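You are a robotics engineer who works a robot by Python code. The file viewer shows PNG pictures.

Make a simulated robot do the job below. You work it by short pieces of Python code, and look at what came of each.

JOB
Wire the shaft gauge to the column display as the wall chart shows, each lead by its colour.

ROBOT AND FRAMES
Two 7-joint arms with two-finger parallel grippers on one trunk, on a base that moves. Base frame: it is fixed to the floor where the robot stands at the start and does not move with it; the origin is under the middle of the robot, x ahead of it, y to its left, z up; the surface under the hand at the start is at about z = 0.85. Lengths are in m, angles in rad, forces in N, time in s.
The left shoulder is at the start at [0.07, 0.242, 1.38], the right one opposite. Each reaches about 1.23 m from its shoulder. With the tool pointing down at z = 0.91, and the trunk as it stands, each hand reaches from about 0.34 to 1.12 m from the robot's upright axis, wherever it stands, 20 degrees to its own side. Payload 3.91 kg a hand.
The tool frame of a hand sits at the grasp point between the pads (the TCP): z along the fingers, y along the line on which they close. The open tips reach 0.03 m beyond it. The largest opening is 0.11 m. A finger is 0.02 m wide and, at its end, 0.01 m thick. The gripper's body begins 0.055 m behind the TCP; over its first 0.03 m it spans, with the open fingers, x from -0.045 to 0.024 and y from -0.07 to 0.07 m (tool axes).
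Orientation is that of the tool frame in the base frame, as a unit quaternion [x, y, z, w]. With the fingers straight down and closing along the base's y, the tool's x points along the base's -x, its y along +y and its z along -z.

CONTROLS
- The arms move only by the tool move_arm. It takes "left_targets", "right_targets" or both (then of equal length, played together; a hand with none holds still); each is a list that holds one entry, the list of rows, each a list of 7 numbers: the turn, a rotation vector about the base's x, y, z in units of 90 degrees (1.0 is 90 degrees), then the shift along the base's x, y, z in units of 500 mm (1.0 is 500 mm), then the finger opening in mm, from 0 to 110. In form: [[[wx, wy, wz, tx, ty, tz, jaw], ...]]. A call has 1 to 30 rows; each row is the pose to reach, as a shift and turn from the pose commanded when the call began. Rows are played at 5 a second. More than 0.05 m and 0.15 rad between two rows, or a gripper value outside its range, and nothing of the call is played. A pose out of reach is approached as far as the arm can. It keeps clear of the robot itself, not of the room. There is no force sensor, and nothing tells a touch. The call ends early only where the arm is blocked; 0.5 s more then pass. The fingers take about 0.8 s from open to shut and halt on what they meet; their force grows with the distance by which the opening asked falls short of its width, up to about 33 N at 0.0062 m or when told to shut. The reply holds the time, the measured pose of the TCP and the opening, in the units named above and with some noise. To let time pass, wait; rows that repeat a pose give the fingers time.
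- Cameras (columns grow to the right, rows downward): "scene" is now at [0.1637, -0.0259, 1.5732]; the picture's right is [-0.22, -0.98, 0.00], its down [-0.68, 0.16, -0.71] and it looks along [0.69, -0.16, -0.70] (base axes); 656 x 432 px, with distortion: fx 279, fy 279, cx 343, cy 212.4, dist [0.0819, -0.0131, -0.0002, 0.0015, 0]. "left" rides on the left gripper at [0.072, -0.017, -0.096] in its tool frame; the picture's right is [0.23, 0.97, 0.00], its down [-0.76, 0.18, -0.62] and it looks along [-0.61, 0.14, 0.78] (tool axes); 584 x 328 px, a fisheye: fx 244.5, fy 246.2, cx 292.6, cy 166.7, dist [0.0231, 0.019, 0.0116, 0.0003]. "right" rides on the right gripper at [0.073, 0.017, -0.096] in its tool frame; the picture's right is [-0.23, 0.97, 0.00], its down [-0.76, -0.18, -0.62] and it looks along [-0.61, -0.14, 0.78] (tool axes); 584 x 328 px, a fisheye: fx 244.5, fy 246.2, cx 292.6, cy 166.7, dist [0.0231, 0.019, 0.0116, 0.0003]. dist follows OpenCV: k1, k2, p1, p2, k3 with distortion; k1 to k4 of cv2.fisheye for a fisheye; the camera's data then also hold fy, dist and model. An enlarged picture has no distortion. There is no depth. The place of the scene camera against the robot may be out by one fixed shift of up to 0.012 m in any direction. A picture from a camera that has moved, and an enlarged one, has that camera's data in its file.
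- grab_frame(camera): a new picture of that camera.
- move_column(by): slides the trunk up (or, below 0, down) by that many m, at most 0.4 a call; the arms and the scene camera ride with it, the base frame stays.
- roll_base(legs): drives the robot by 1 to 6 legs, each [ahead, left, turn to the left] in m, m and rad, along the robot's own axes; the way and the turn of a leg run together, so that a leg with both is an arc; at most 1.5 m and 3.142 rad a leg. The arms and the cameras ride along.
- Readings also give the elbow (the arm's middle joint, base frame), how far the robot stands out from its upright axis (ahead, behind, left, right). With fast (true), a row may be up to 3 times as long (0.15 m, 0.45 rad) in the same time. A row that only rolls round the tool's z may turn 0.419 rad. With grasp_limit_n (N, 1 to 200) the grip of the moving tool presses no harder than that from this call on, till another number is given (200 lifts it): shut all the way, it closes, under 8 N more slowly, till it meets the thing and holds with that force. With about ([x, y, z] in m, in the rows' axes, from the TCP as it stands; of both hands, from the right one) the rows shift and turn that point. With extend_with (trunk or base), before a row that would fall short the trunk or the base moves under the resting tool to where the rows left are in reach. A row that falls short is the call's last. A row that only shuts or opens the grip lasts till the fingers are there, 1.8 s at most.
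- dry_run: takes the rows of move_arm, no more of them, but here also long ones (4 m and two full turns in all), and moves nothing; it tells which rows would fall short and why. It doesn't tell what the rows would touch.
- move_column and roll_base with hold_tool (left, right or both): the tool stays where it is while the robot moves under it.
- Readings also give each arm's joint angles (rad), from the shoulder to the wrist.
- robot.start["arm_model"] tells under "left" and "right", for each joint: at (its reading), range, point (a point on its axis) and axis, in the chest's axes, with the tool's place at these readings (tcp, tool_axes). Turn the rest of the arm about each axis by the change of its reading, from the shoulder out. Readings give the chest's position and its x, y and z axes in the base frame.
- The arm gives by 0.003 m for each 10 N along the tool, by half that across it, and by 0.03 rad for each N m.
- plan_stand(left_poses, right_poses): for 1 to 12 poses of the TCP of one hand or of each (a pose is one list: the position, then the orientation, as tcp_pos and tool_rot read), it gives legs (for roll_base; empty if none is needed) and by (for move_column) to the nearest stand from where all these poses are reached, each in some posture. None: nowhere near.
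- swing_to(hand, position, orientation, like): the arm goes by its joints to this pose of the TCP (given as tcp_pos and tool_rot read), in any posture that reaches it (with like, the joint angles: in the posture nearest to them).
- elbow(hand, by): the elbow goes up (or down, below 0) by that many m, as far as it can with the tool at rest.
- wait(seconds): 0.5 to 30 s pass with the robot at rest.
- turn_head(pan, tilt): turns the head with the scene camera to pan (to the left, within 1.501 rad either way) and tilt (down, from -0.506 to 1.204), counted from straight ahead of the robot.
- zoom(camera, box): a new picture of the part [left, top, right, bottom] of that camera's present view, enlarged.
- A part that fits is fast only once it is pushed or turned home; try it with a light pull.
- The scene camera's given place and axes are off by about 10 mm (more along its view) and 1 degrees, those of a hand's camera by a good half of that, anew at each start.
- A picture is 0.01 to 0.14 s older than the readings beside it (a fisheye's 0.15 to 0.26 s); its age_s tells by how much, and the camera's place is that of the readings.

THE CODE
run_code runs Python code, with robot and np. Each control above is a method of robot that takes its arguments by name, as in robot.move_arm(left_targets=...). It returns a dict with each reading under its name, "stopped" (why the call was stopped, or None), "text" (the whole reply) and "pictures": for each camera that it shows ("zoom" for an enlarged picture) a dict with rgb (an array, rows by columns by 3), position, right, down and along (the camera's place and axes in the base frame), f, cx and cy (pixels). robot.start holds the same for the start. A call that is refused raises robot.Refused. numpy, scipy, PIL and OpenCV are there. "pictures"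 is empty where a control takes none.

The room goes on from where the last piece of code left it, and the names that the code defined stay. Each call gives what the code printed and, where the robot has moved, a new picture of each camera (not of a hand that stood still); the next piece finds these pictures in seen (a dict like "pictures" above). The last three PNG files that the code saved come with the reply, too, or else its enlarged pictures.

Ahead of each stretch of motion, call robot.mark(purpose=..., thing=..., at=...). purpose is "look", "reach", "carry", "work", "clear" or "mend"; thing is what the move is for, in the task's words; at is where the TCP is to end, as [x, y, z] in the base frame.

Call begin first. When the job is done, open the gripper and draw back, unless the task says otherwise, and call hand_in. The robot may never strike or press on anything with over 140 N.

Request:
begin()

```text
The code runs in /workdir/runs/start0.
clock: 0.0
left_tcp_pos: [0.8909, 0.0645, 1.2584]
left_tool_rot: [-0.001, 1.0, 0.002, 0.0]
left_gripper_width: 0.1102
left_joint angles: [1.689, 0.475, -1.606, 1.443, 1.667, -1.599, 0.969]
left_elbow: [0.5661, 0.4566, 1.4385]
right_tcp_pos: [0.6189, -0.4059, 1.3567]
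right_tool_rot: [0.0, 1.0, 0.001, 0.0]
right_gripper_width: 0.1097
right_joint angles: [-0.284, 2.246, 0.307, 2.096, -1.019, 1.222, -2.51]
right_elbow: [0.2, -0.6577, 1.7021]
trunk travel left (down, up): [-0.825, 0.115]
robot x, y, heading: [0.0018, 0.0008, 0.003]
stands out: [0.948, 0.27, 0.538, 0.762]
chest position: [0.0141, -0.0029, 1.3781]
chest axes: [[1.0, 0.0, -0.0094], [0.0, 1.0, 0.0022], [0.0094, -0.0022, 1.0]]
head pan, tilt: [-0.223, 0.768]
at 0 s; pictures: scene, right, left
```

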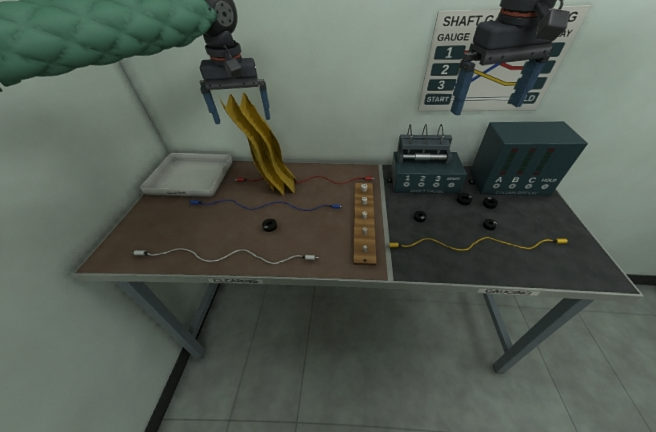

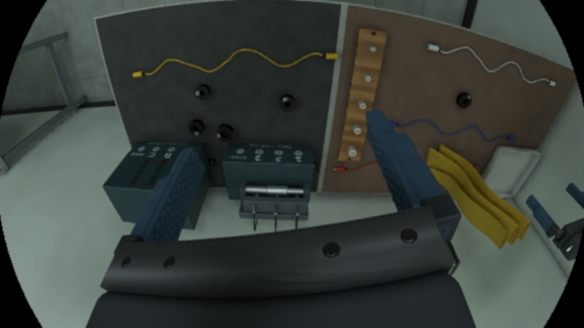

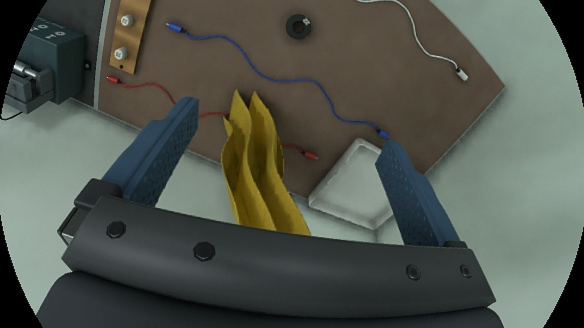

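```python
print(robot.start.keys())
print(robot.start['text'])
for k,p in robot.start['pictures'].items():
    print(k,{a:(b if a!='rgb' else b.shape) for a,b in p.items()})
z1=robot.zoom(camera='scene',box=[410,0,600,125])
z2=robot.zoom(camera='scene',box=[380,110,500,210])
z3=robot.zoom(camera='scene',box=[465,110,595,210])
print(z1['text'])
print(robot.start['arm_model'])
```

```text
dict_keys(['stopped', 'text', 'clock', 'left_tcp_pos', 'left_tool_rot', 'left_gripper_width', 'left_joint angles', 'left_elbow', 'right_tcp_pos', 'right_tool_rot', 'right_gripper_width', 'right_joint angles', 'right_elbow', 'trunk travel left (down, up)', 'robot x, y, heading', 'stands out', 'chest position', 'chest axes', 'head pan, tilt', 'pictures', 'arm_model'])
clock: 0.0
left_tcp_pos: [0.8909, 0.0645, 1.2584]
left_tool_rot: [-0.001, 1.0, 0.002, 0.0]
left_gripper_width: 0.1102
left_joint angles: [1.689, 0.475, -1.606, 1.443, 1.667, -1.599, 0.969]
left_elbow: [0.5661, 0.4566, 1.4385]
right_tcp_pos: [0.6189, -0.4059, 1.3567]
right_tool_rot: [0.0, 1.0, 0.001, 0.0]
right_gripper_width: 0.1097
right_joint angles: [-0.284, 2.246, 0.307, 2.096, -1.019, 1.222, -2.51]
right_elbow: [0.2, -0.6577, 1.7021]
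trunk travel left (down, up): [-0.825, 0.115]
robot x, y, heading: [0.0018, 0.0008, 0.003]
stands out: [0.948, 0.27, 0.538, 0.762]
chest position: [0.0141, -0.0029, 1.3781]
chest axes: [[1.0, 0.0, -0.0094], [0.0, 1.0, 0.0022], [0.0094, -0.0022, 1.0]]
head pan, tilt: [-0.223, 0.768]
scene {'position': array([ 0.1637, -0.0259,  1.5732]), 'right': array([-0.2218, -0.9751,  0.    ]), 'down': array([-0.6843,  0.1557, -0.7124]), 'along': array([ 0.6946, -0.158 , -0.7018]), 'f': 279.0, 'cx': 343.0, 'cy': 212.4, 'fy': 279.0, 'dist': array([ 0.0819, -0.0131, -0.0002,  0.0015,  0.    ]), 'model': 'radial', 'age_s': 0.044, 'rgb': (432, 656, 3)}
right {'position': array([ 0.5475, -0.3888,  1.4524]), 'right': array([0.2263, 0.9741, 0.0024]), 'down': array([ 0.7622, -0.1787,  0.6222]), 'along': array([ 0.6065, -0.139 , -0.7829]), 'f': 244.5, 'cx': 292.6, 'cy': 166.7, 'fy': 246.2, 'dist': array([0.0231, 0.019 , 0.0116, 0.0003]), 'model': 'fisheye', 'age_s': 0.202, 'rgb': (328, 584, 3)}
left {'position': array([0.8188, 0.0449, 1.354 ]), 'right': array([-2.288e-01,  9.735e-01,  6.000e-04]), 'down': array([0.7619, 0.1786, 0.6226]), 'along': array([ 0.606 ,  0.1429, -0.7825]), 'f': 244.5, 'cx': 292.6, 'cy': 166.7, 'fy': 246.2, 'dist': array([0.0231, 0.019 , 0.0116, 0.0003]), 'model': 'fisheye', 'age_s': 0.209, 'rgb': (328, 584, 3)}
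3.61 times; it has an f, cx and cy of its own
{'left': {'at': [1.68913, 0.47525, -1.60483, 1.44321, 1.66627, -1.59855, 0.96831], 'range': [[-1.15192, 2.96706], [-0.40143, 2.56563], [-2.56563, 2.56563], [0.03491, 2.51327], [-2.86234, 2.86234], [-2.00713, 2.00713], [-3.00197, 3.00197]], 'point': [[0.0571, 0.1588, 0.001], [0.0571, 0.2455, 0.0008], [0.2002, 0.3197, 0.019], [0.551, 0.46, 0.0625], [0.6718, 0.3496, 0.0729], [0.8641, 0.0702, 0.0867], [0.8651, 0.07, 0.0317]], 'axis': [[0.0, -1.0, 0.0022], [-0.1274, 0.0021, 0.9919], [-0.882, -0.4578, -0.1123], [0.1118, 0.0282, -0.9933], [-0.5664, 0.8232, -0.0404], [-0.8235, -0.5672, -0.0129], [-0.0179, 0.0032, 0.9998]], 'slides': [False, False, False, False, False, False, False], 'tcp': [0.8675, 0.0696, -0.1033], 'tool_axes': [[-0.9998, -0.0006, -0.0179], [-0.0005, 1.0, -0.0032], [0.0179, -0.0032, -0.9998]]}, 'right': {'at': [-0.28414, 2.24641, 0.307, 2.09544, -1.0184, 1.22156, -2.51066], 'range': [[-1.15192, 2.96706], [-0.40143, 2.56563], [-2.56563, 2.56563], [0.03491, 2.51327], [-2.86234, 2.86234], [-2.00713, 2.00713], [-3.00197, 3.00197]], 'point': [[0.0571, -0.1529, 0.0016], [0.0571, -0.2395, 0.0018], [0.0846, -0.3659, 0.0997], [0.1853, -0.6538, 0.327], [0.3311, -0.5869, 0.2931], [0.5906, -0.3989, 0.181], [0.5916, -0.3991, 0.126]], 'axis': [[0.0, -1.0, 0.0022], [-0.9625, 0.0006, 0.2714], [0.1697, -0.779, 0.6036], [-0.089, 0.5978, 0.7967], [0.7645, 0.5537, -0.3301], [-0.5902, 0.8072, -0.013], [0.018, -0.0029, -0.9998]], 'slides': [False, False, False, False, False, False, False], 'tcp': [0.5941, -0.3995, -0.0089], 'tool_axes': [[-0.9998, -0.0005, -0.018], [-0.0005, 1.0, -0.0029], [0.018, -0.0029, -0.9998]]}}
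at 0 s; pictures: 002_zoom.png, 003_zoom.png, 004_zoom.png
```

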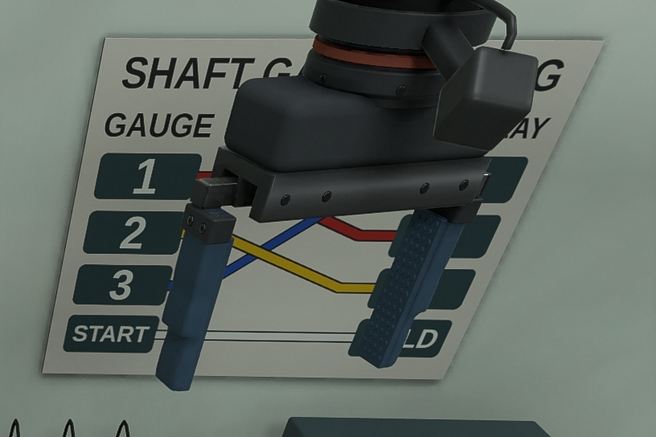

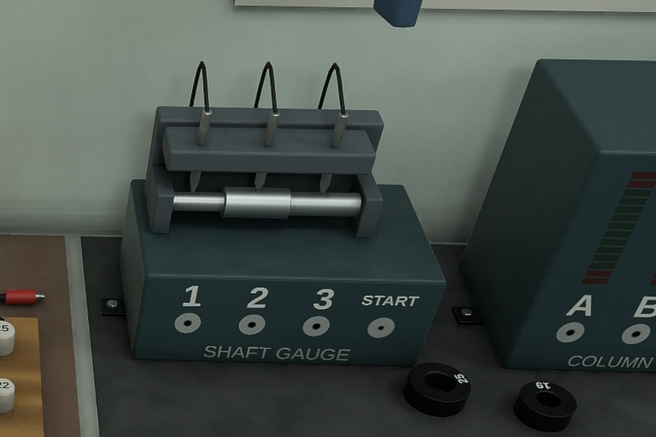

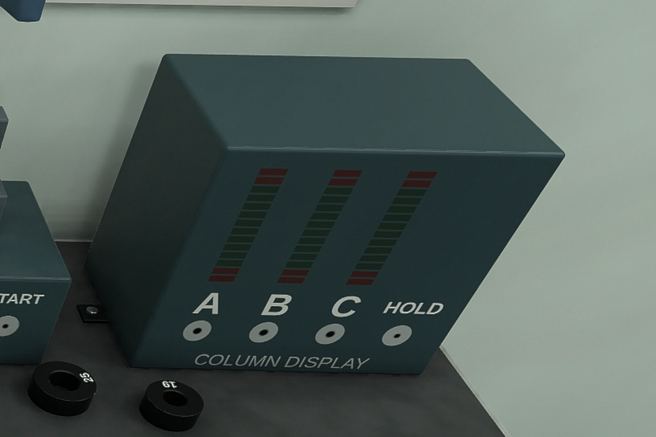

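```python
z1=robot.zoom(camera='scene',box=[120,140,390,290])
z2=robot.zoom(camera='scene',box=[375,170,595,290])
z3=robot.zoom(camera='right',box=[100,20,350,200])
print({a:(b if a!='rgb' else b.shape) for a,b in z1['pictures']['zoom'].items()})
```

```text
{'position': array([ 0.1637, -0.0259,  1.5732]), 'right': array([-0.2218, -0.9751,  0.    ]), 'down': array([-0.6843,  0.1557, -0.7124]), 'along': array([ 0.6946, -0.158 , -0.7018]), 'f': 700.6, 'cx': 538.1, 'cy': 212.2, 'age_s': 0.044, 'rgb': (437, 656, 3)}
at 0 s; pictures: 005_zoom.png, 006_zoom.png, 007_zoom.png
```

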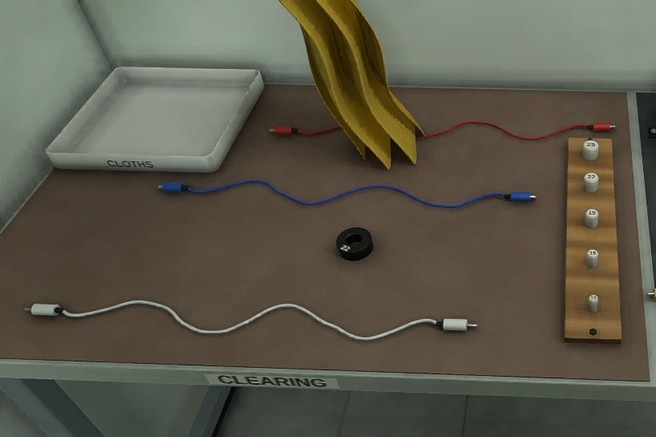

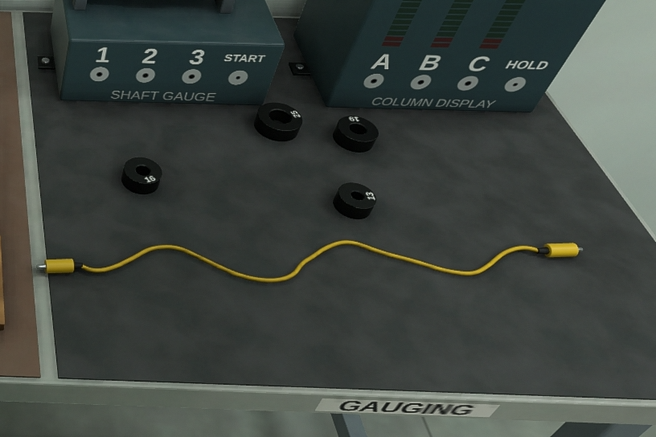

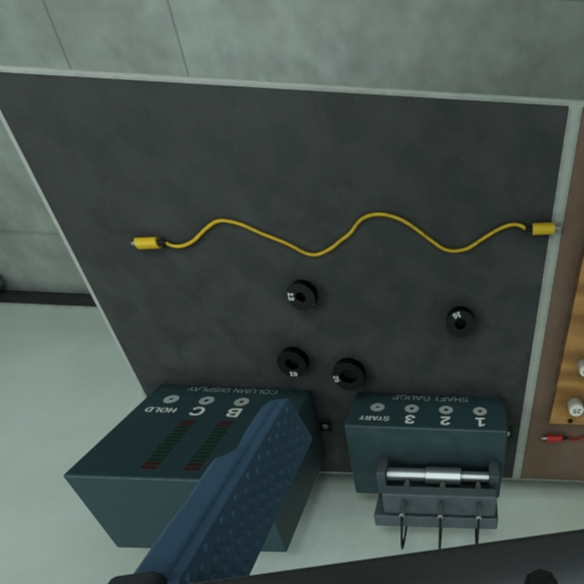

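```python
import cv2
from PIL import Image
from scipy.spatial.transform import Rotation as R
np.set_printoptions(precision=4,suppress=True)
def ray(p,u,v):
    f=p['f'];fy=p.get('fy',f)
    K=np.array([[f,0,p['cx']],[0,fy,p['cy']],[0,0,1.]])
    pt=np.array([[[u,v]]],float)
    m=p.get('model',None)
    if m=='fisheye':
        x,y=cv2.fisheye.undistortPoints(pt,K,np.array(p['dist'],float))[0,0]
    elif m=='radial':
        x,y=cv2.undistortPoints(pt,K,np.array(p['dist'],float))[0,0]
    else:
        x,y=(u-p['cx'])/f,(v-p['cy'])/fy
    d=x*np.array(p['right'])+y*np.array(p['down'])+np.array(p['along'])
    return np.array(p['position'],float),d/np.linalg.norm(d)
def proj(p,X):
    X=np.array(X,float)-p['position']
    c=np.array([X@p['right'],X@p['down'],X@p['along']])
    f=p['f'];fy=p.get('fy',f)
    K=np.array([[f,0,p['cx']],[0,fy,p['cy']],[0,0,1.]])
    m=p.get('model',None)
    if m=='fisheye':
        r=np.hypot(c[0],c[1]);th=np.arctan2(r,c[2]);k=p['dist']
        td=th*(1+k[0]*th**2+k[1]*th**4+k[2]*th**6+k[3]*th**8)
        return np.array([p['cx']+f*td*c[0]/max(r,1e-9),p['cy']+fy*td*c[1]/max(r,1e-9)])
    if m=='radial':
        return cv2.projectPoints(c.reshape(1,3),np.zeros(3),np.zeros(3),K,np.array(p['dist'],float))[0][0,0]
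    return np.array([p['cx']+f*c[0]/c[2],p['cy']+fy*c[1]/c[2]])
def onz(p,u,v,z):
    o,d=ray(p,u,v);return o+d*(z-o[2])/d[2]
def onx(p,u,v,x):
    o,d=ray(p,u,v);return o+d*(x-o[0])/d[0]
def tri(*obs):
    A=np.zeros((3,3));b=np.zeros(3);rs=[]
    for p,u,v in obs:
        o,d=ray(p,u,v);M=np.eye(3)-np.outer(d,d);A+=M;b+=M@o;rs.append((o,d))
    X=np.linalg.solve(A,b)
    return X,[round(float(np.linalg.norm(np.cross(X-o,d))),4) for o,d in rs]
def Z(cam,box):
    return robot.zoom(camera=cam,box=[int(b) for b in box])['pictures']['zoom']
S0=robot.start['pictures']
za=Z('scene',[200,70,330,210])
zb=Z('left',[170,60,350,250])
zc=Z('right',[400,120,560,270])
```

```text
at 0 s; pictures: 008_zoom.png, 009_zoom.png, 010_zoom.png
```

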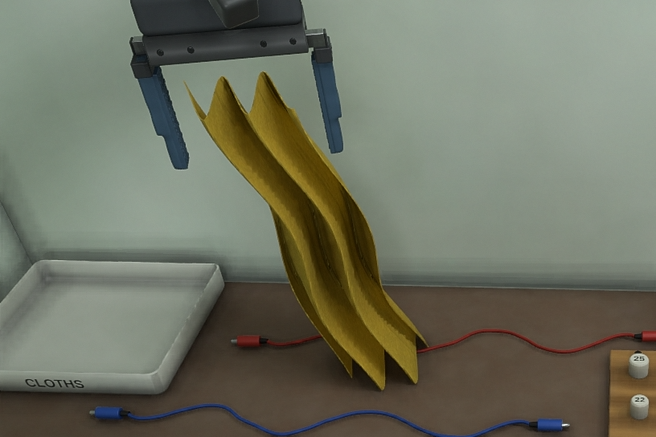

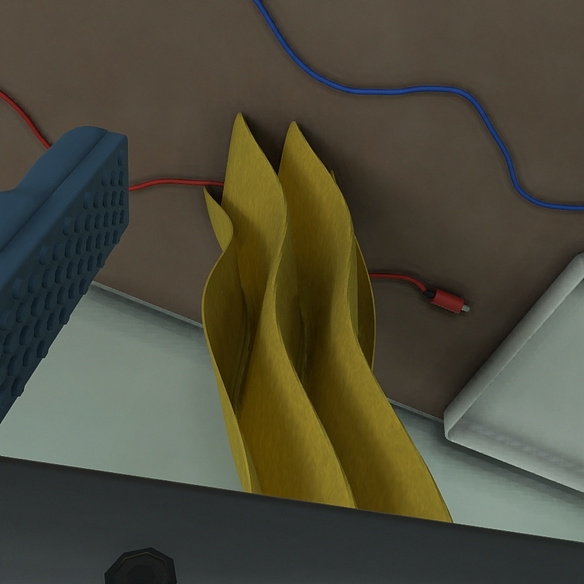

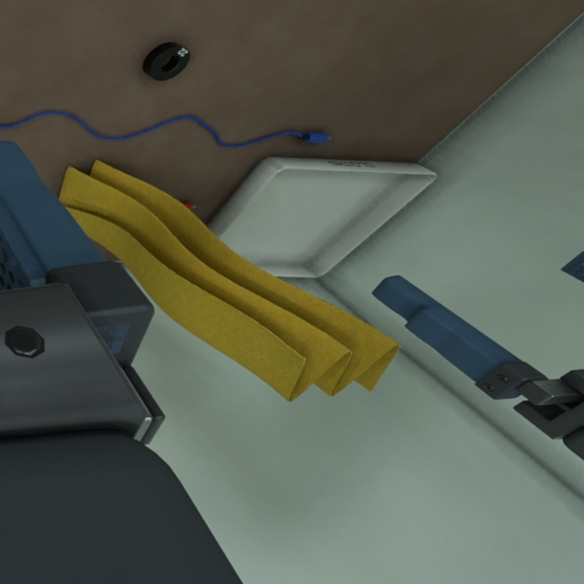

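```python
# cloth bottom tips
print('tip1',tri((za,384,390),(zb,293,122),(zc,97,160)))
print('tip2',tri((za,417,383),(zb,240,113),(zc,68,167)))
print('top a',tri((za,222,76),(zc,399,345)))
print('top b',tri((za,263,72),(zc,352,352)))
print('top c',tri((za,185,83),(zc,372,391)))
print('red left plug',tri((za,249,341),(zb,447,301)))
print('blue left plug',tri((za,107,413),(zc,318,137)))
for n,(u,v) in dict(redL=(249,341),blueL=(107,413),blueR=(550,425)).items(): print(n,onz(za,u,v,0.857))
r=robot.wait(seconds=1.0)
print(r['text'])
```

```text
tip1 (array([1.0345, 0.0107, 0.8428]), [0.0065, 0.0061, 0.0071])
tip2 (array([ 1.0384, -0.0315,  0.8421]), [0.0071, 0.007, 0.0082])
top a (array([1.0549, 0.1077, 1.2157]), [0.0166, 0.0166])
top b (array([1.0594, 0.0704, 1.2147]), [0.0163, 0.0163])
top c (array([1.1895, 0.169 , 1.1795]), [0.0013, 0.0013])
red left plug (array([1.1661, 0.1779, 0.847 ]), [0.0052, 0.0052])
blue left plug (array([1.088 , 0.3578, 0.8263]), [0.0015, 0.0015])
redL [1.1534 0.1805 0.857 ]
blueL [1.0479 0.3411 0.857 ]
blueR [ 0.9105 -0.169   0.857 ]
clock: 1.0
left_tcp_pos: [0.8907, 0.0647, 1.2579]
left_tool_rot: [-0.001, 1.0, 0.002, 0.0]
left_gripper_width: 0.1102
left_joint angles: [1.689, 0.475, -1.606, 1.443, 1.667, -1.599, 0.969]
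left_elbow: [0.5649, 0.4578, 1.4361]
right_tcp_pos: [0.6188, -0.4056, 1.3568]
right_tool_rot: [0.0, 1.0, 0.001, -0.001]
right_gripper_width: 0.1097
right_joint angles: [-0.284, 2.246, 0.307, 2.094, -1.018, 1.222, -2.512]
right_elbow: [0.2003, -0.659, 1.7019]
trunk travel left (down, up): [-0.825, 0.115]
robot x, y, heading: [0.0018, 0.0008, 0.003]
stands out: [0.948, 0.27, 0.538, 0.762]
chest position: [0.0141, -0.0029, 1.3781]
chest axes: [[1.0, 0.0, -0.0094], [0.0, 1.0, 0.0022], [0.0094, -0.0022, 1.0]]
head pan, tilt: [-0.223, 0.768]
at 1 s; pictures: scene
```

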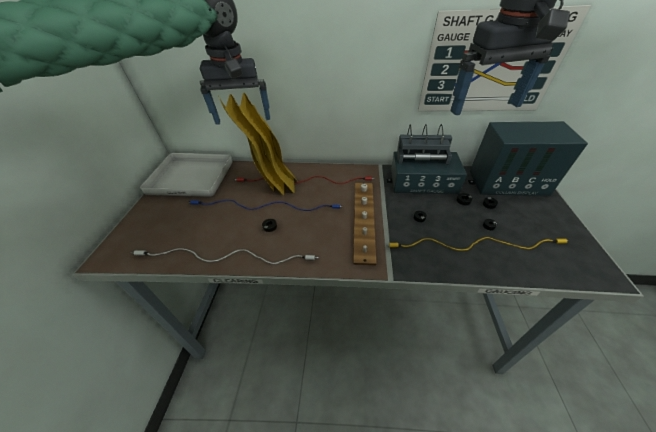

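```python
print('top1',tri((za,185,83),(zc,399,345)))
print('top2',tri((za,222,76),(zc,352,352)))
print('top3',tri((za,263,72),(zc,305,358)))
print('topfar1',tri((za,203,118),(zc,372,391)))
print('topfar2',tri((za,248,115),(zc,333,396)))
print('topfar3',tri((za,297,115),(zc,291,401)))
s=S0['scene']
for n,(u,v) in dict(FL=(76,274),FR=(642,294),FM=(388,281),BM=(381,165),B2=(235,160)).items(): print(n,onz(s,u,v,0.85))
zs1=Z('scene',[395,160,470,200])
zs2=Z('scene',[480,160,560,200])
zr1=Z('right',[120,120,320,200])
```

```text
top1 (array([1.0984, 0.1504, 1.1947]), [0.0174, 0.0174])
top2 (array([1.1097, 0.1156, 1.1924]), [0.0189, 0.0189])
top3 (array([1.1176, 0.0762, 1.1895]), [0.0193, 0.0193])
topfar1 (array([1.1672, 0.156 , 1.1691]), [0.0196, 0.0196])
topfar2 (array([1.1569, 0.1078, 1.1733]), [0.0207, 0.0207])
topfar3 (array([1.1439, 0.0559, 1.1767]), [0.0232, 0.0232])
FL [0.8036 0.6182 0.85  ]
FR [ 0.3959 -0.9028  0.85  ]
FM [ 0.5701 -0.2538  0.85  ]
BM [ 1.1345 -0.4197  0.85  ]
B2 [1.3139 0.2101 0.85  ]
at 1 s; pictures: 013_zoom.png, 014_zoom.png, 015_zoom.png
```

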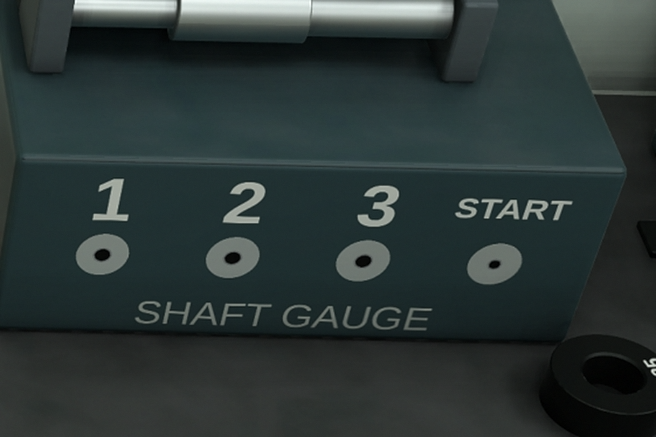

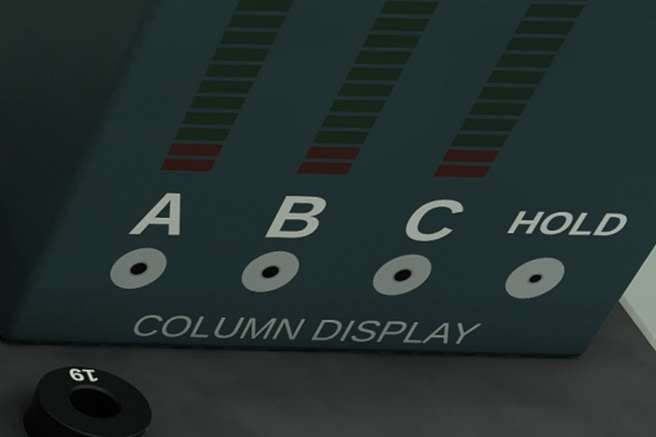

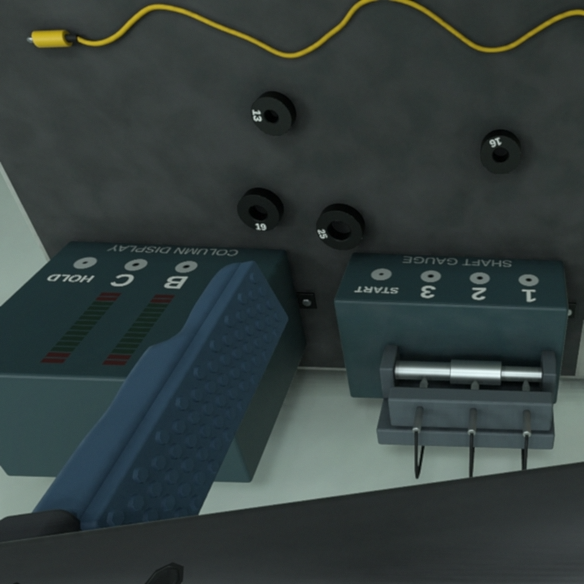

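```python
obsS={'1':(zs1,102,255),'2':(zs1,232,258),'3':(zs1,363,261),'START':(zs1,494,264),'A':(zs2,138,269),'B':(zs2,270,272),'C':(zs2,402,275),'HOLD':(zs2,535,279)}
obsR={'1':(zr1,528,281),'2':(zr1,480,278),'3':(zr1,431,276),'START':(zr1,381,274),'B':(zr1,185,267),'C':(zr1,136,265),'HOLD':(zr1,86,263)}
for k in obsR: print(k,tri(obsS[k],obsR[k]))
print('bottom edge',onz(zs1,0,329,0.85),onz(zs1,566,341,0.85),onz(zs2,5,340,0.85),onz(zs2,580,356,0.85))
def crop(cam,c,w,scale=None):
    return Z(cam,[c[0]-w,c[1]-w*2/3,c[0]+w,c[1]+w*2/3])
PL={'whiteL':(139,253),'whiteR':(310,257),'blueL':(195,203),'blueR':(335,207),'redL':(241,180),'redR':(369,179),'yelL':(394,245),'yelR':(561,241)}
ZP={k:crop('scene',c,27) for k,c in PL.items()}
ims=[cv2.resize(ZP[k]['rgb'],(492,328)) for k in PL]
Image.fromarray(np.vstack([np.hstack(ims[i:i+2]) for i in range(0,8,2)])).save('plugs.png')
print(ZP['redL']['rgb'].shape)
```

```text
1 (array([ 0.9558, -0.4644,  0.8724]), [0.0012, 0.0012])
2 (array([ 0.9357, -0.5167,  0.8771]), [0.0013, 0.0013])
3 (array([ 0.9182, -0.5699,  0.8798]), [0.0012, 0.0012])
START (array([ 0.9015, -0.6235,  0.8817]), [0.0015, 0.0015])
B (array([ 0.8379, -0.8297,  0.8884]), [0.0006, 0.0006])
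C (array([ 0.8215, -0.88  ,  0.8907]), [0.0004, 0.0004])
HOLD (array([ 0.8062, -0.9325,  0.891 ]), [0.0012, 0.0012])
bottom edge [ 0.9436 -0.4142  0.85  ] [ 0.8805 -0.6548  0.85  ] [ 0.8601 -0.7294  0.85  ] [ 0.7942 -0.9705  0.85  ]
(437, 656, 3)
at 1 s; pictures: plugs.png
```

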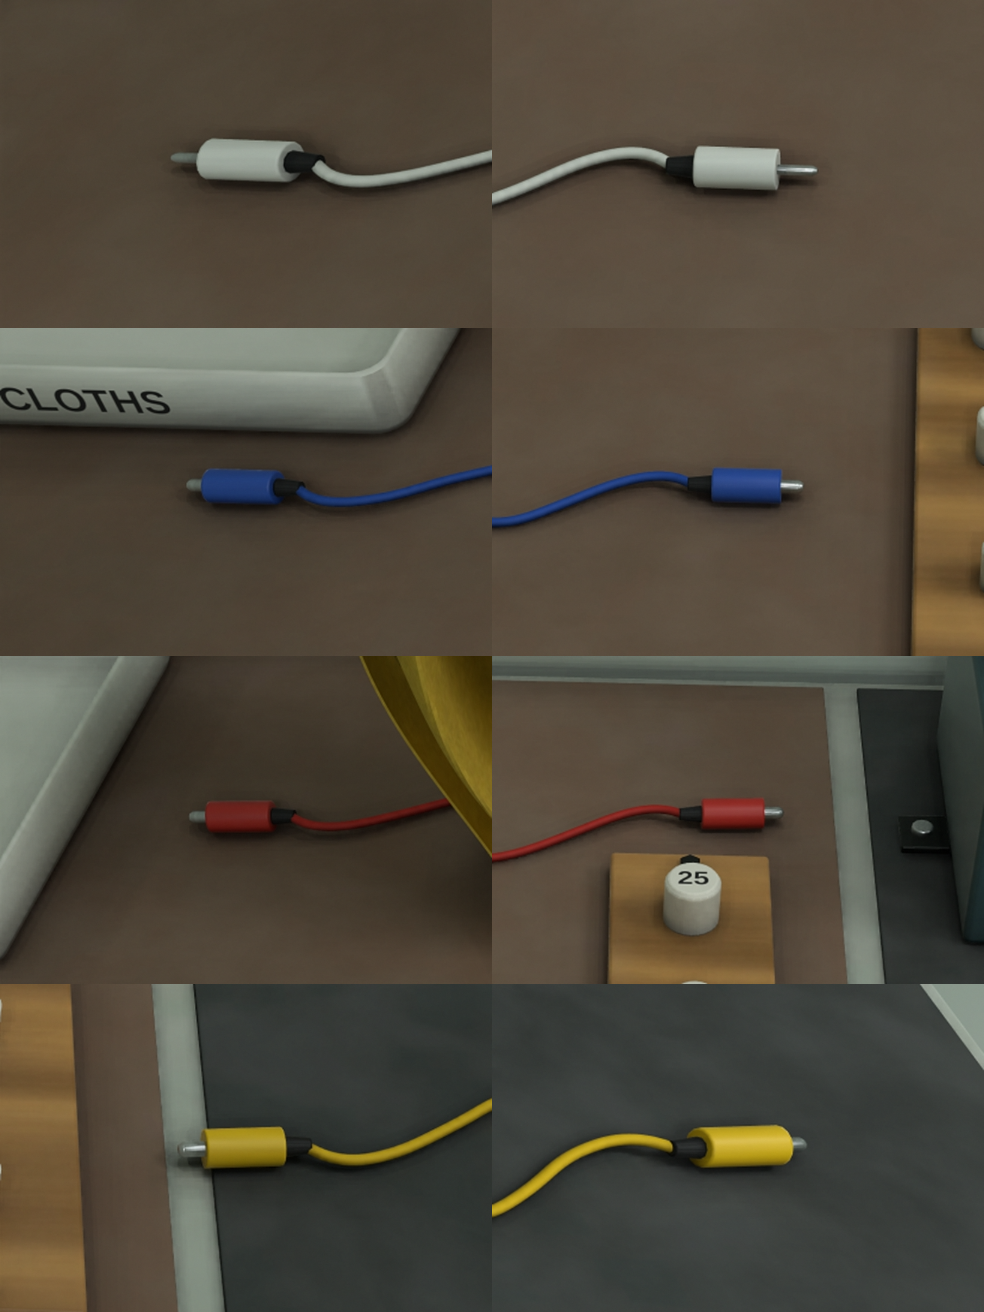

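```python
zr2=Z('right',[310,10,470,190])
zl2=Z('left',[60,0,220,130])
zs3=Z('scene',[320,165,440,285])
```

```text
at 1 s; pictures: 024_zoom.png, 025_zoom.png, 026_zoom.png
```

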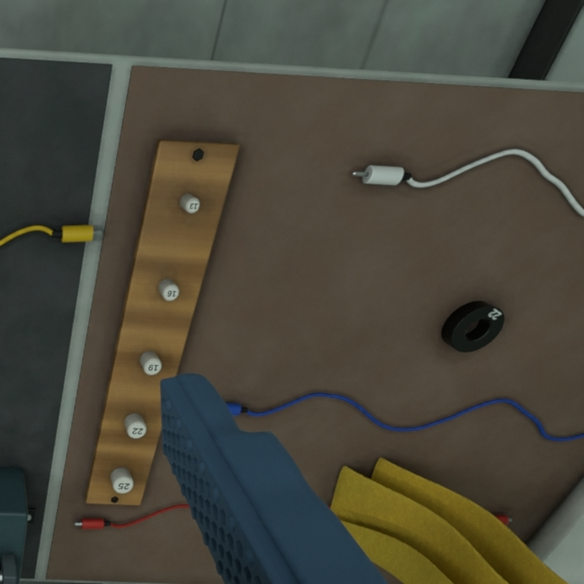

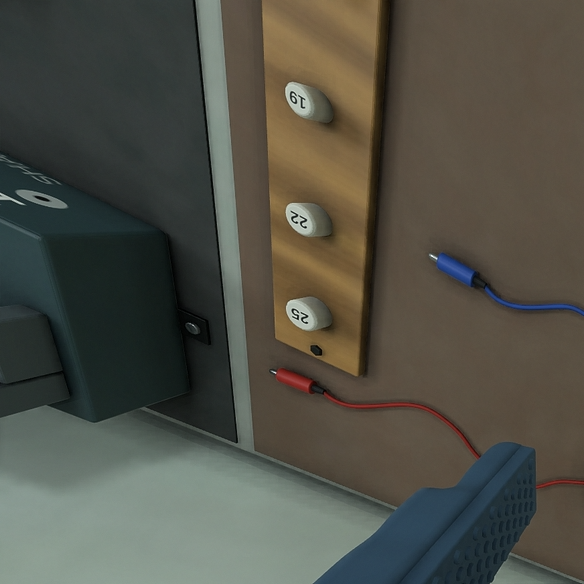

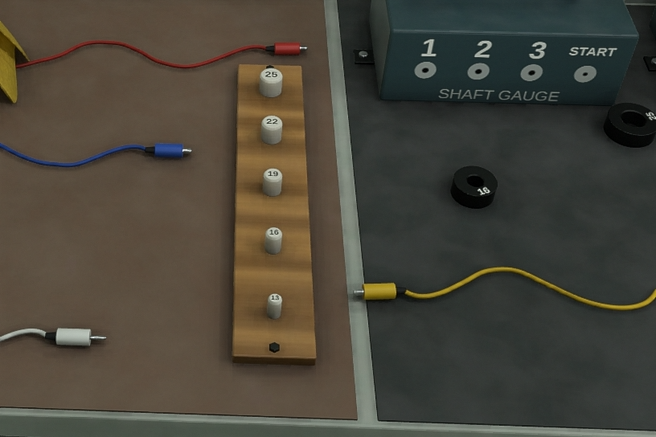

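```python
zr3=Z('right',[420,20,580,180])
zl3=Z('left',[270,0,520,200])
zs4=Z('scene',[60,140,300,300])
```

```text
at 1 s; pictures: 027_zoom.png, 028_zoom.png, 029_zoom.png
```

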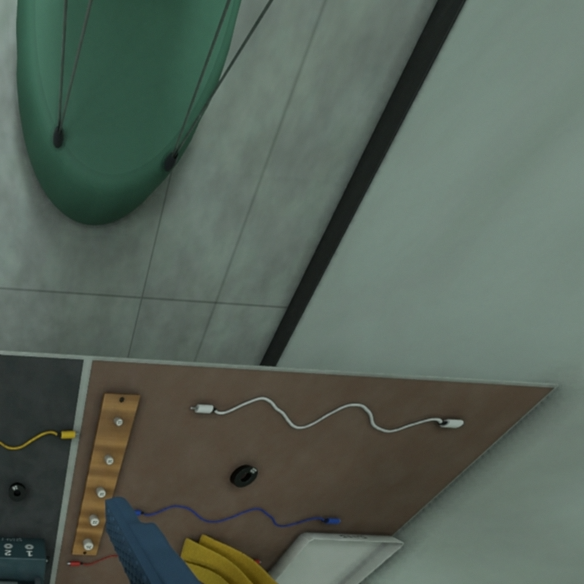

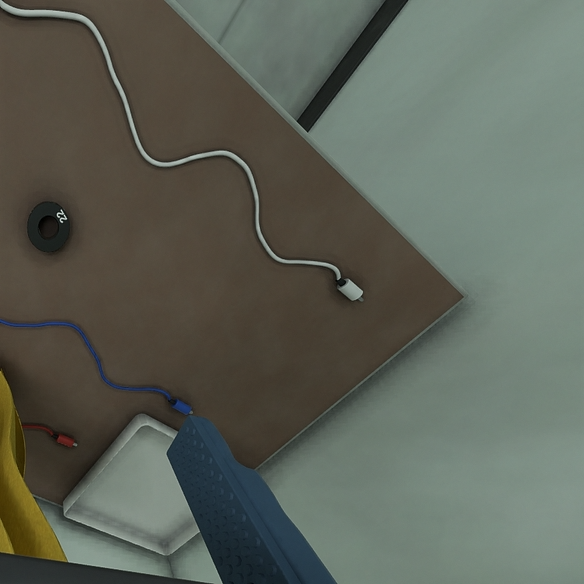

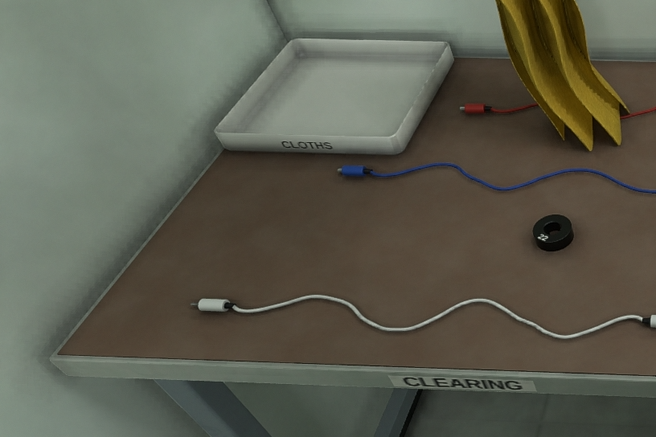

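```python
from scipy.optimize import least_squares
import copy
CAM={'scene':np.zeros(6),'left':np.zeros(6),'right':np.zeros(6)}
def corr(p,c):
    M=np.array([p['right'],p['down'],p['along']],float).T
    U,_,Vt=np.linalg.svd(M);M=U@Vt
    M2=M@R.from_rotvec(c[:3]).as_matrix()
    q=dict(p);q['position']=np.array(p['position'])+M@c[3:];q['right'],q['down'],q['along']=M2.T
    return q
def camdir(p,u,v):
    q=dict(p);q.update(position=np.zeros(3),right=np.array([1.,0,0]),down=np.array([0,1.,0]),along=np.array([0,0,1.]))
    return ray(q,u,v)[1]
yr=ZP['yelR']
OB={
'p25':[('scene',zs3,271,75),('right',zr2,123,485),('left',zl2,299,315)],
'p22':[('scene',zs3,272,122),('right',zr2,136,429),('left',zl2,299,220)],
'p19':[('scene',zs3,273,175),('right',zr2,152,366),('left',zl2,298,100)],
'p16':[('scene',zs3,274,232),('right',zr2,170,293)],
'p13':[('scene',zs3,275,298),('right',zr2,192,206)],
'boltF':[('scene',zs3,274,347),('right',zr2,198,154)],
'boltB':[('right',zr2,114,499),('left',zl2,316,350)],
'redR':[('scene',zs3,287,49),('right',zr2,94,524),('left',zl2,294,380)],
'blueR':[('scene',zs3,169,151),('left',zl2,456,268)],
'whiteR':[('scene',zs3,73,337),('right',zr2,384,175)],
'yelL':[('scene',zs3,380,291),('right',zr2,78,234)],
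'yelR':[('scene',yr,(741-492)*4/3,(1146-984)*4/3),('right',zr1,50,39)],
'whiteL':[('scene',zs4,213,305),('left',zl3,350,290),('right',zr3,451,424)],
'blueL':[('scene',zs4,352,171),('left',zl3,182,407),('right',zc,318,137)],
'redL':[('scene',zs4,475,108),('left',zb,447,301)],
'FL':[('scene',zs4,52,357),('left',zl3,465,295),('right',zr3,557,385)],
'gbolt':[('scene',zs3,363,55),('left',zl2,191,327)],
'tip1':[('scene',za,384,390),('left',zb,293,122),('right',zc,97,160)],
'tip2':[('scene',za,417,383),('left',zb,240,113),('right',zc,68,167)],
'top1':[('scene',za,185,83),('right',zc,399,345)],
'top2':[('scene',za,222,76),('right',zc,352,352)],
'top3':[('scene',za,263,72),('right',zc,305,358)],
'topf1':[('scene',za,203,118),('right',zc,372,391)],
'topf2':[('scene',za,248,115),('right',zc,333,396)],
}
for k in obsR: OB['s'+k]=[('scene',)+obsS[k],('right',)+obsR[k]]
OB['s1'].append(('left',zl2,42,199))
names=list(OB)
pre=[(names.index(n),c,p,camdir(p,u,v)) for n in names for c,p,u,v in OB[n]]
cams=['scene','left','right']
def res(x):
    C={c:x[6*i:6*i+6] for i,c in enumerate(cams)}
    zp,zs,zg=x[18:21];P=x[21:].reshape(-1,3);r=[]
    for i,c,p,d in pre:
        q=corr(p,C[c]);v=P[i]-q['position'];v=np.array([v@q['right'],v@q['down'],v@q['along']]);v/=np.linalg.norm(v)
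        r+=list((v-d)/(0.0012 if not names[i].startswith('top') else 0.004))
    for c in cams:
        k=1 if c=='scene' else 0.55
        r+=list(C[c][:3]/(0.012*k))+list(C[c][3:]/(0.007*k))
    for i,n in enumerate(names):
        if n in PL: r.append((P[i,2]-zp)/0.0005)
        if n=='FL': r.append((P[i,2]-zp+0.0075)/0.002)
        if n[0]=='s': r.append((P[i,2]-zs)/0.0005)
        if n[0]=='p': r.append((P[i,2]-zg)/0.001)
    r.append((zp-0.8575)/0.008)
    return np.array(r)
x0=np.r_[np.zeros(18),0.857,0.885,0.89,np.concatenate([tri(*[o[1:] for o in OB[n]])[0] for n in names])]
sol=least_squares(res,x0,loss='soft_l1',f_scale=2)
x=sol.x
for i,c in enumerate(cams): CAM[c]=x[6*i:6*i+6];print(c,np.degrees(CAM[c][:3]),CAM[c][3:]*1000)
print(x[18:21],sol.cost)
PT={n:x[21:].reshape(-1,3)[i] for i,n in enumerate(names)}
yaw=np.radians(-15)
def TF(X): return R.from_euler('z',-yaw).apply(X)
for n in names: print(n,PT[n],TF(PT[n]),tri(*[(corr(p,CAM[c]),u,v) for c,p,u,v in OB[n]])[1])
```

```text
scene [-0.0402  0.0859  0.4289] [ 4.2066 -1.7196  5.0328]
left [-0.0923  0.373  -0.0667] [-2.2858  0.7603  4.1596]
right [ 0.345   0.0235 -0.1402] [ 1.9658 -1.5828 -9.4174]
[0.8544 0.8895 0.878 ] 93.90934825411824
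p25 [ 0.977  -0.3026  0.8782] [ 1.022  -0.0394  0.8782] [0.0008, 0.0007, 0.0002]
p22 [ 0.9043 -0.2823  0.8777] [ 0.9466 -0.0386  0.8777] [0.0011, 0.0013, 0.0003]
p19 [ 0.8314 -0.2617  0.8779] [ 0.8708 -0.0376  0.8779] [0.0005, 0.0005, 0.0002]
p16 [ 0.7593 -0.2415  0.8781] [ 0.796  -0.0368  0.8781] [0.0006, 0.0006]
p13 [ 0.6865 -0.2207  0.8781] [ 0.7202 -0.0355  0.8781] [0.0002, 0.0002]
boltF [ 0.6504 -0.2102  0.8596] [ 0.6827 -0.0347  0.8596] [0.0001, 0.0001]
boltB [ 1.0125 -0.3124  0.8563] [ 1.0589 -0.0397  0.8563] [0.0002, 0.0002]
redR [ 1.0482 -0.3421  0.8546] [ 1.101  -0.0592  0.8546] [0.0012, 0.0008, 0.0007]
blueR [ 0.9132 -0.176   0.8544] [0.9277 0.0664 0.8544] [0.0003, 0.0003]
whiteR [ 0.705  -0.0461  0.8544] [0.6929 0.1379 0.8544] [0.0005, 0.0005]
yelL [ 0.692  -0.3198  0.8544] [ 0.7512 -0.1298  0.8544] [0.001, 0.001]
yelR [ 0.5906 -0.8382  0.8543] [ 0.7874 -0.6568  0.8543] [0.0005, 0.0005]
whiteL [0.8497 0.4626 0.8544] [0.701  0.6668 0.8544] [0.0009, 0.0008, 0.0013]
blueL [1.0572 0.3347 0.8543] [0.9345 0.5969 0.8543] [0.0002, 0.0005, 0.0004]
redL [1.1623 0.1727 0.8544] [1.078  0.4676 0.8544] [0.0, 0.0]
FL [0.8195 0.6231 0.8465] [0.6303 0.814  0.8465] [0.0001, 0.0007, 0.0006]
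gbolt [ 1.0203 -0.4242  0.8508] [ 1.0953 -0.1457  0.8508] [0.0, 0.0]
tip1 [1.0286 0.0106 0.8494] [0.9908 0.2764 0.8494] [0.0012, 0.0007, 0.0007]
tip2 [ 1.0329 -0.0308  0.847 ] [1.0056 0.2376 0.847 ] [0.0008, 0.0015, 0.0008]
top1 [1.0746 0.1403 1.1959] [1.0017 0.4137 1.1959] [0.0166, 0.0166]
top2 [1.0864 0.1071 1.1914] [1.0217 0.3846 1.1914] [0.018, 0.018]
top3 [1.0942 0.0688 1.1875] [1.0392 0.3497 1.1875] [0.0182, 0.0182]
topf1 [1.1342 0.137  1.1933] [1.0601 0.4259 1.1933] [0.0187, 0.0187]
topf2 [1.1252 0.0908 1.1988] [1.0634 0.3789 1.1988] [0.0199, 0.0199]
s1 [ 0.9346 -0.4584  0.8895] [ 1.0214 -0.2009  0.8895] [0.0003, 0.001, 0.0009]
s2 [ 0.9193 -0.5112  0.8895] [ 1.0202 -0.2558  0.8895] [0.0, 0.0]
s3 [ 0.9041 -0.5645  0.8895] [ 1.0194 -0.3113  0.8895] [0.0001, 0.0001]
sSTART [ 0.8889 -0.6185  0.8895] [ 1.0187 -0.3674  0.8895] [0.0003, 0.0003]
sB [ 0.8304 -0.8284  0.8895] [ 1.0165 -0.5853  0.8895] [0.0004, 0.0004]
sC [ 0.8155 -0.8805  0.8895] [ 1.0157 -0.6395  0.8895] [0.0003, 0.0003]
sHOLD [ 0.8005 -0.9333  0.8895] [ 1.0148 -0.6943  0.8895] [0.0007, 0.0007]
at 1 s; pictures: none, as the robot has not moved
```

```python
pre=[t for t in pre if not names[t[0]].startswith('top')]
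sol=least_squares(res,x,loss='soft_l1',f_scale=2);x=sol.x
for i,c in enumerate(cams): CAM[c]=x[6*i:6*i+6].copy();print(c,np.degrees(CAM[c][:3]),CAM[c][3:]*1000)
print(x[18:21],sol.cost)
PT={n:x[21:].reshape(-1,3)[i].copy() for i,n in enumerate(names)}
yaw=np.radians(-15.5)
for n in names:
    if not n.startswith('top'): print(n,PT[n],TF(PT[n]))
A=corr(za,CAM['scene']);C=corr(zc,CAM['right']);B=corr(zb,CAM['left'])
for a in [(185,83),(222,76),(263,72),(203,118),(248,115),(297,115)]:
    for c in [(305,358),(291,401),(352,352),(333,396),(399,345),(372,391)]:
        X,e=tri((A,)+a,(C,)+c)
        if e[0]<0.006: print(a,c,TF(X),e)
z1=Z('scene',[255,160,315,200]);z2=Z('left',[215,80,295,160]);z3=Z('scene',[210,85,280,135])
```

```text
scene [-0.0658  0.0372  0.4441] [ 4.865  -2.264   4.9326]
left [-0.0964  0.3764 -0.0428] [-2.1712  0.9664  4.1145]
right [ 0.328   0.0455 -0.1266] [ 1.9912 -1.9258 -9.0075]
[0.8544 0.8896 0.8781] 17.93776913765239
p25 [ 0.977  -0.3023  0.8783] [ 1.0222 -0.0303  0.8783]
p22 [ 0.9043 -0.2821  0.8777] [ 0.9468 -0.0302  0.8777]
p19 [ 0.8314 -0.2615  0.8779] [ 0.871  -0.0298  0.8779]
p16 [ 0.7594 -0.2414  0.8782] [ 0.7963 -0.0297  0.8782]
p13 [ 0.6866 -0.2206  0.8782] [ 0.7206 -0.0291  0.8782]
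boltF [ 0.6506 -0.2101  0.8597] [ 0.683  -0.0286  0.8597]
boltB [ 1.0125 -0.3122  0.8563] [ 1.0591 -0.0302  0.8563]
redR [ 1.0481 -0.3418  0.8546] [ 1.1014 -0.0493  0.8546]
blueR [ 0.9133 -0.1757  0.8544] [0.9271 0.0747 0.8544]
whiteR [ 0.7051 -0.046   0.8544] [0.6918 0.1441 0.8544]
yelL [ 0.6921 -0.3197  0.8544] [ 0.7523 -0.1231  0.8544]
yelR [ 0.5908 -0.8375  0.8544] [ 0.7931 -0.6492  0.8544]
whiteL [0.8499 0.4631 0.8545] [0.6953 0.6734 0.8545]
blueL [1.0575 0.3351 0.8544] [0.9294 0.6055 0.8544]
redL [1.1626 0.173  0.8544] [1.0741 0.4774 0.8544]
FL [0.8198 0.6239 0.8464] [0.6232 0.8202 0.8464]
gbolt [ 1.0202 -0.4238  0.8509] [ 1.0964 -0.1358  0.8509]
tip1 [1.0287 0.0108 0.8494] [0.9884 0.2853 0.8494]
tip2 [ 1.033  -0.0306  0.8469] [1.0036 0.2466 0.8469]
s1 [ 0.9345 -0.458   0.8895] [ 1.0229 -0.1916  0.8895]
s2 [ 0.9192 -0.5108  0.8896] [ 1.0222 -0.2466  0.8896]
s3 [ 0.904  -0.5641  0.8896] [ 1.0219 -0.302   0.8896]
sSTART [ 0.8888 -0.618   0.8896] [ 1.0216 -0.3581  0.8896]
sB [ 0.8303 -0.8277  0.8896] [ 1.0213 -0.5757  0.8896]
sC [ 0.8154 -0.8797  0.8896] [ 1.0209 -0.6298  0.8896]
sHOLD [ 0.8004 -0.9324  0.8896] [ 1.0204 -0.6846  0.8896]
(185, 83) (291, 401) [1.2102 0.5222 1.1331] [0.0013, 0.0013]
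(185, 83) (333, 396) [1.1308 0.4835 1.1679] [0.0001, 0.0001]
(185, 83) (372, 391) [1.0722 0.4548 1.1934] [0.0009, 0.0009]
(222, 76) (291, 401) [1.1536 0.4497 1.165 ] [0.0016, 0.0016]
(222, 76) (333, 396) [1.0852 0.4195 1.1945] [0.0003, 0.0003]
(222, 76) (372, 391) [1.0342 0.3969 1.2163] [0.0004, 0.0004]
(263, 72) (291, 401) [1.0991 0.3805 1.1937] [0.0001, 0.0001]
(263, 72) (333, 396) [1.0407 0.3575 1.2185] [0.0009, 0.0009]
(263, 72) (372, 391) [0.9966 0.3401 1.2372] [0.0016, 0.0016]
(203, 118) (305, 358) [1.1074 0.4638 1.1342] [0.0044, 0.0044]
(203, 118) (352, 352) [1.0393 0.4313 1.1684] [0.0018, 0.0018]
(203, 118) (399, 345) [0.9851 0.4053 1.195 ] [0.0003, 0.0003]
(248, 115) (305, 358) [1.0556 0.3904 1.1657] [0.001, 0.001]
(248, 115) (352, 352) [0.9974 0.3658 1.1944] [0.0011, 0.0011]
(248, 115) (399, 345) [0.9506 0.346  1.2171] [0.0023, 0.0023]
(297, 115) (305, 358) [1.0059 0.3208 1.1941] [0.0037, 0.0037]
(297, 115) (352, 352) [0.9567 0.3028 1.2182] [0.0053, 0.0053]
at 1 s; pictures: 030_zoom.png, 031_zoom.png, 032_zoom.png
```

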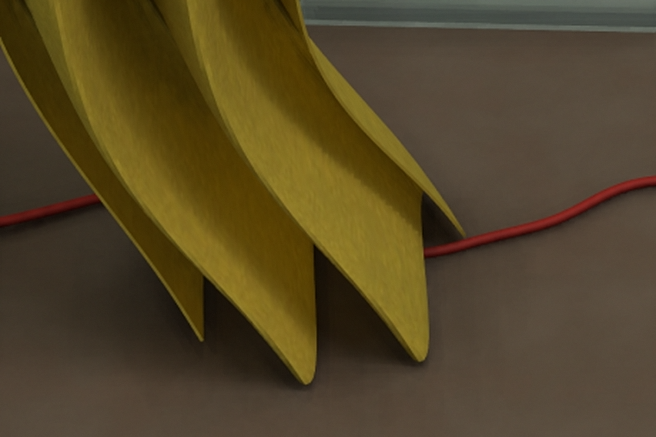

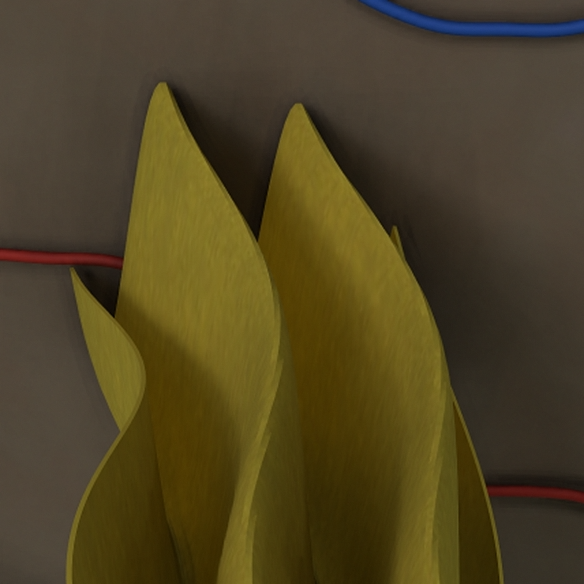

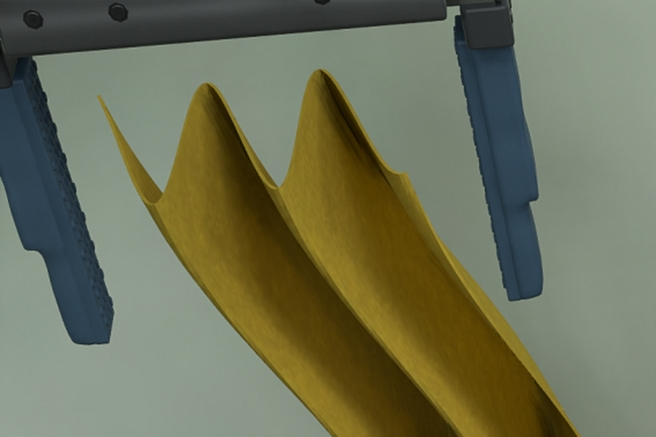

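```python
def C_(p,c): return corr(p,CAM[c])
def W(d,l,z): return R.from_euler('z',yaw).apply([d,l,z])
zg=Z('scene',[380,110,500,210]);zd=Z('scene',[465,110,595,210]);zy=Z('scene',[375,170,595,290])
sg=C_(zg,'scene');sd=C_(zd,'scene');r1=C_(zr1,'right');sy=C_(zy,'scene')
def T3(*o):
    X,e=tri(*o);return TF(X),e
print('gauge top FL',T3((sg,145,276),(r1,568,309)))
print('gauge top FR',T3((sg,445,281),(r1,335,301)))
print('bearing R top front',T3((sg,370,210),(r1,386,366)))
print('shaft mid',T3((sg,257,202),(r1,476,372)))
print('bridge front top R',T3((sg,375,153),(r1,388,427)))
print('disp top FR',T3((sd,564,154),(C_(S0['right'],'right'),103,187)))
for n,(u,v) in dict(r16=(142,171),r25=(280,116),r19=(355,129),r13=(355,196)).items(): print(n,TF(onz(sy,u,v,0.862)))
s3=C_(zs3,'scene')
print('board',[TF(onz(s3,u,v,0.855)) for u,v in [(239,65),(302,66),(233,358),(315,360)]])
print('back',TF(onz(C_(S0['scene'],'scene'),381,165,0.847)))
for k,pts in dict(whiteR=[(694,168),(779,170),(817,171),(666,167),(735,147),(735,188)],blueR=[(712,486),(781,486),(803,486),(688,486),(746,469),(746,503)],yelL=[(286,1147),(203,1149),(178,1150),(311,1146),(245,1128),(245,1167)]).items():
    i=list(PL).index(k);p=C_(ZP[k],'scene')
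    print(k,[TF(onz(p,(u-492*(i%2))*4/3,(v-328*(i//2))*4/3,0.8544))[:2] for u,v in pts])
def ORI(psi,t):
    f=np.array([np.cos(psi),np.sin(psi),0]);up=np.array([0,0,1.])
    z=f*np.sin(t)-up*np.cos(t);x=-f*np.cos(t)-up*np.sin(t)
    return R.from_matrix(np.array([x,np.cross(z,x),z]).T)
```

```text
gauge top FL (array([ 1.0266, -0.149 ,  0.9364]), [0.0004, 0.0004])
gauge top FR (array([ 1.0228, -0.3981,  0.9407]), [0.0001, 0.0001])
bearing R top front (array([ 1.096 , -0.3471,  0.9609]), [0.0002, 0.0002])
shaft mid (array([ 1.0924, -0.247 ,  0.9695]), [0.0002, 0.0002])
bridge front top R (array([ 1.1595, -0.3526,  0.9858]), [0.0088, 0.0088])
disp top FR (array([ 1.0303, -0.7321,  1.0599]), [0.0011, 0.0011])
r16 [ 0.8853 -0.2271  0.862 ]
r25 [ 0.985  -0.4068  0.862 ]
r19 [ 0.9648 -0.489   0.862 ]
r13 [ 0.8548 -0.4538  0.862 ]
board [array([1.0682, 0.0048, 0.855 ]), array([ 1.0689, -0.0654,  0.855 ]), array([0.674, 0.006, 0.855]), array([ 0.6746, -0.063 ,  0.855 ])]
back [ 1.2077 -0.1082  0.847 ]
whiteR [array([0.6902, 0.1579]), array([0.6905, 0.1286]), array([0.6906, 0.1155]), array([0.6903, 0.1676]), array([0.6996, 0.1449]), array([0.6824, 0.1428])]
blueR [array([0.9261, 0.0894]), array([0.9271, 0.0611]), array([0.9274, 0.0521]), array([0.9257, 0.0993]), array([0.9368, 0.0761]), array([0.9165, 0.0749])]
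yelL [array([ 0.7513, -0.1384]), array([ 0.7493, -0.1087]), array([ 0.7486, -0.0997]), array([ 0.7521, -0.1473]), array([ 0.7595, -0.1245]), array([ 0.7417, -0.1229])]
at 1 s; pictures: 033_zoom.png, 034_zoom.png, 035_zoom.png
```

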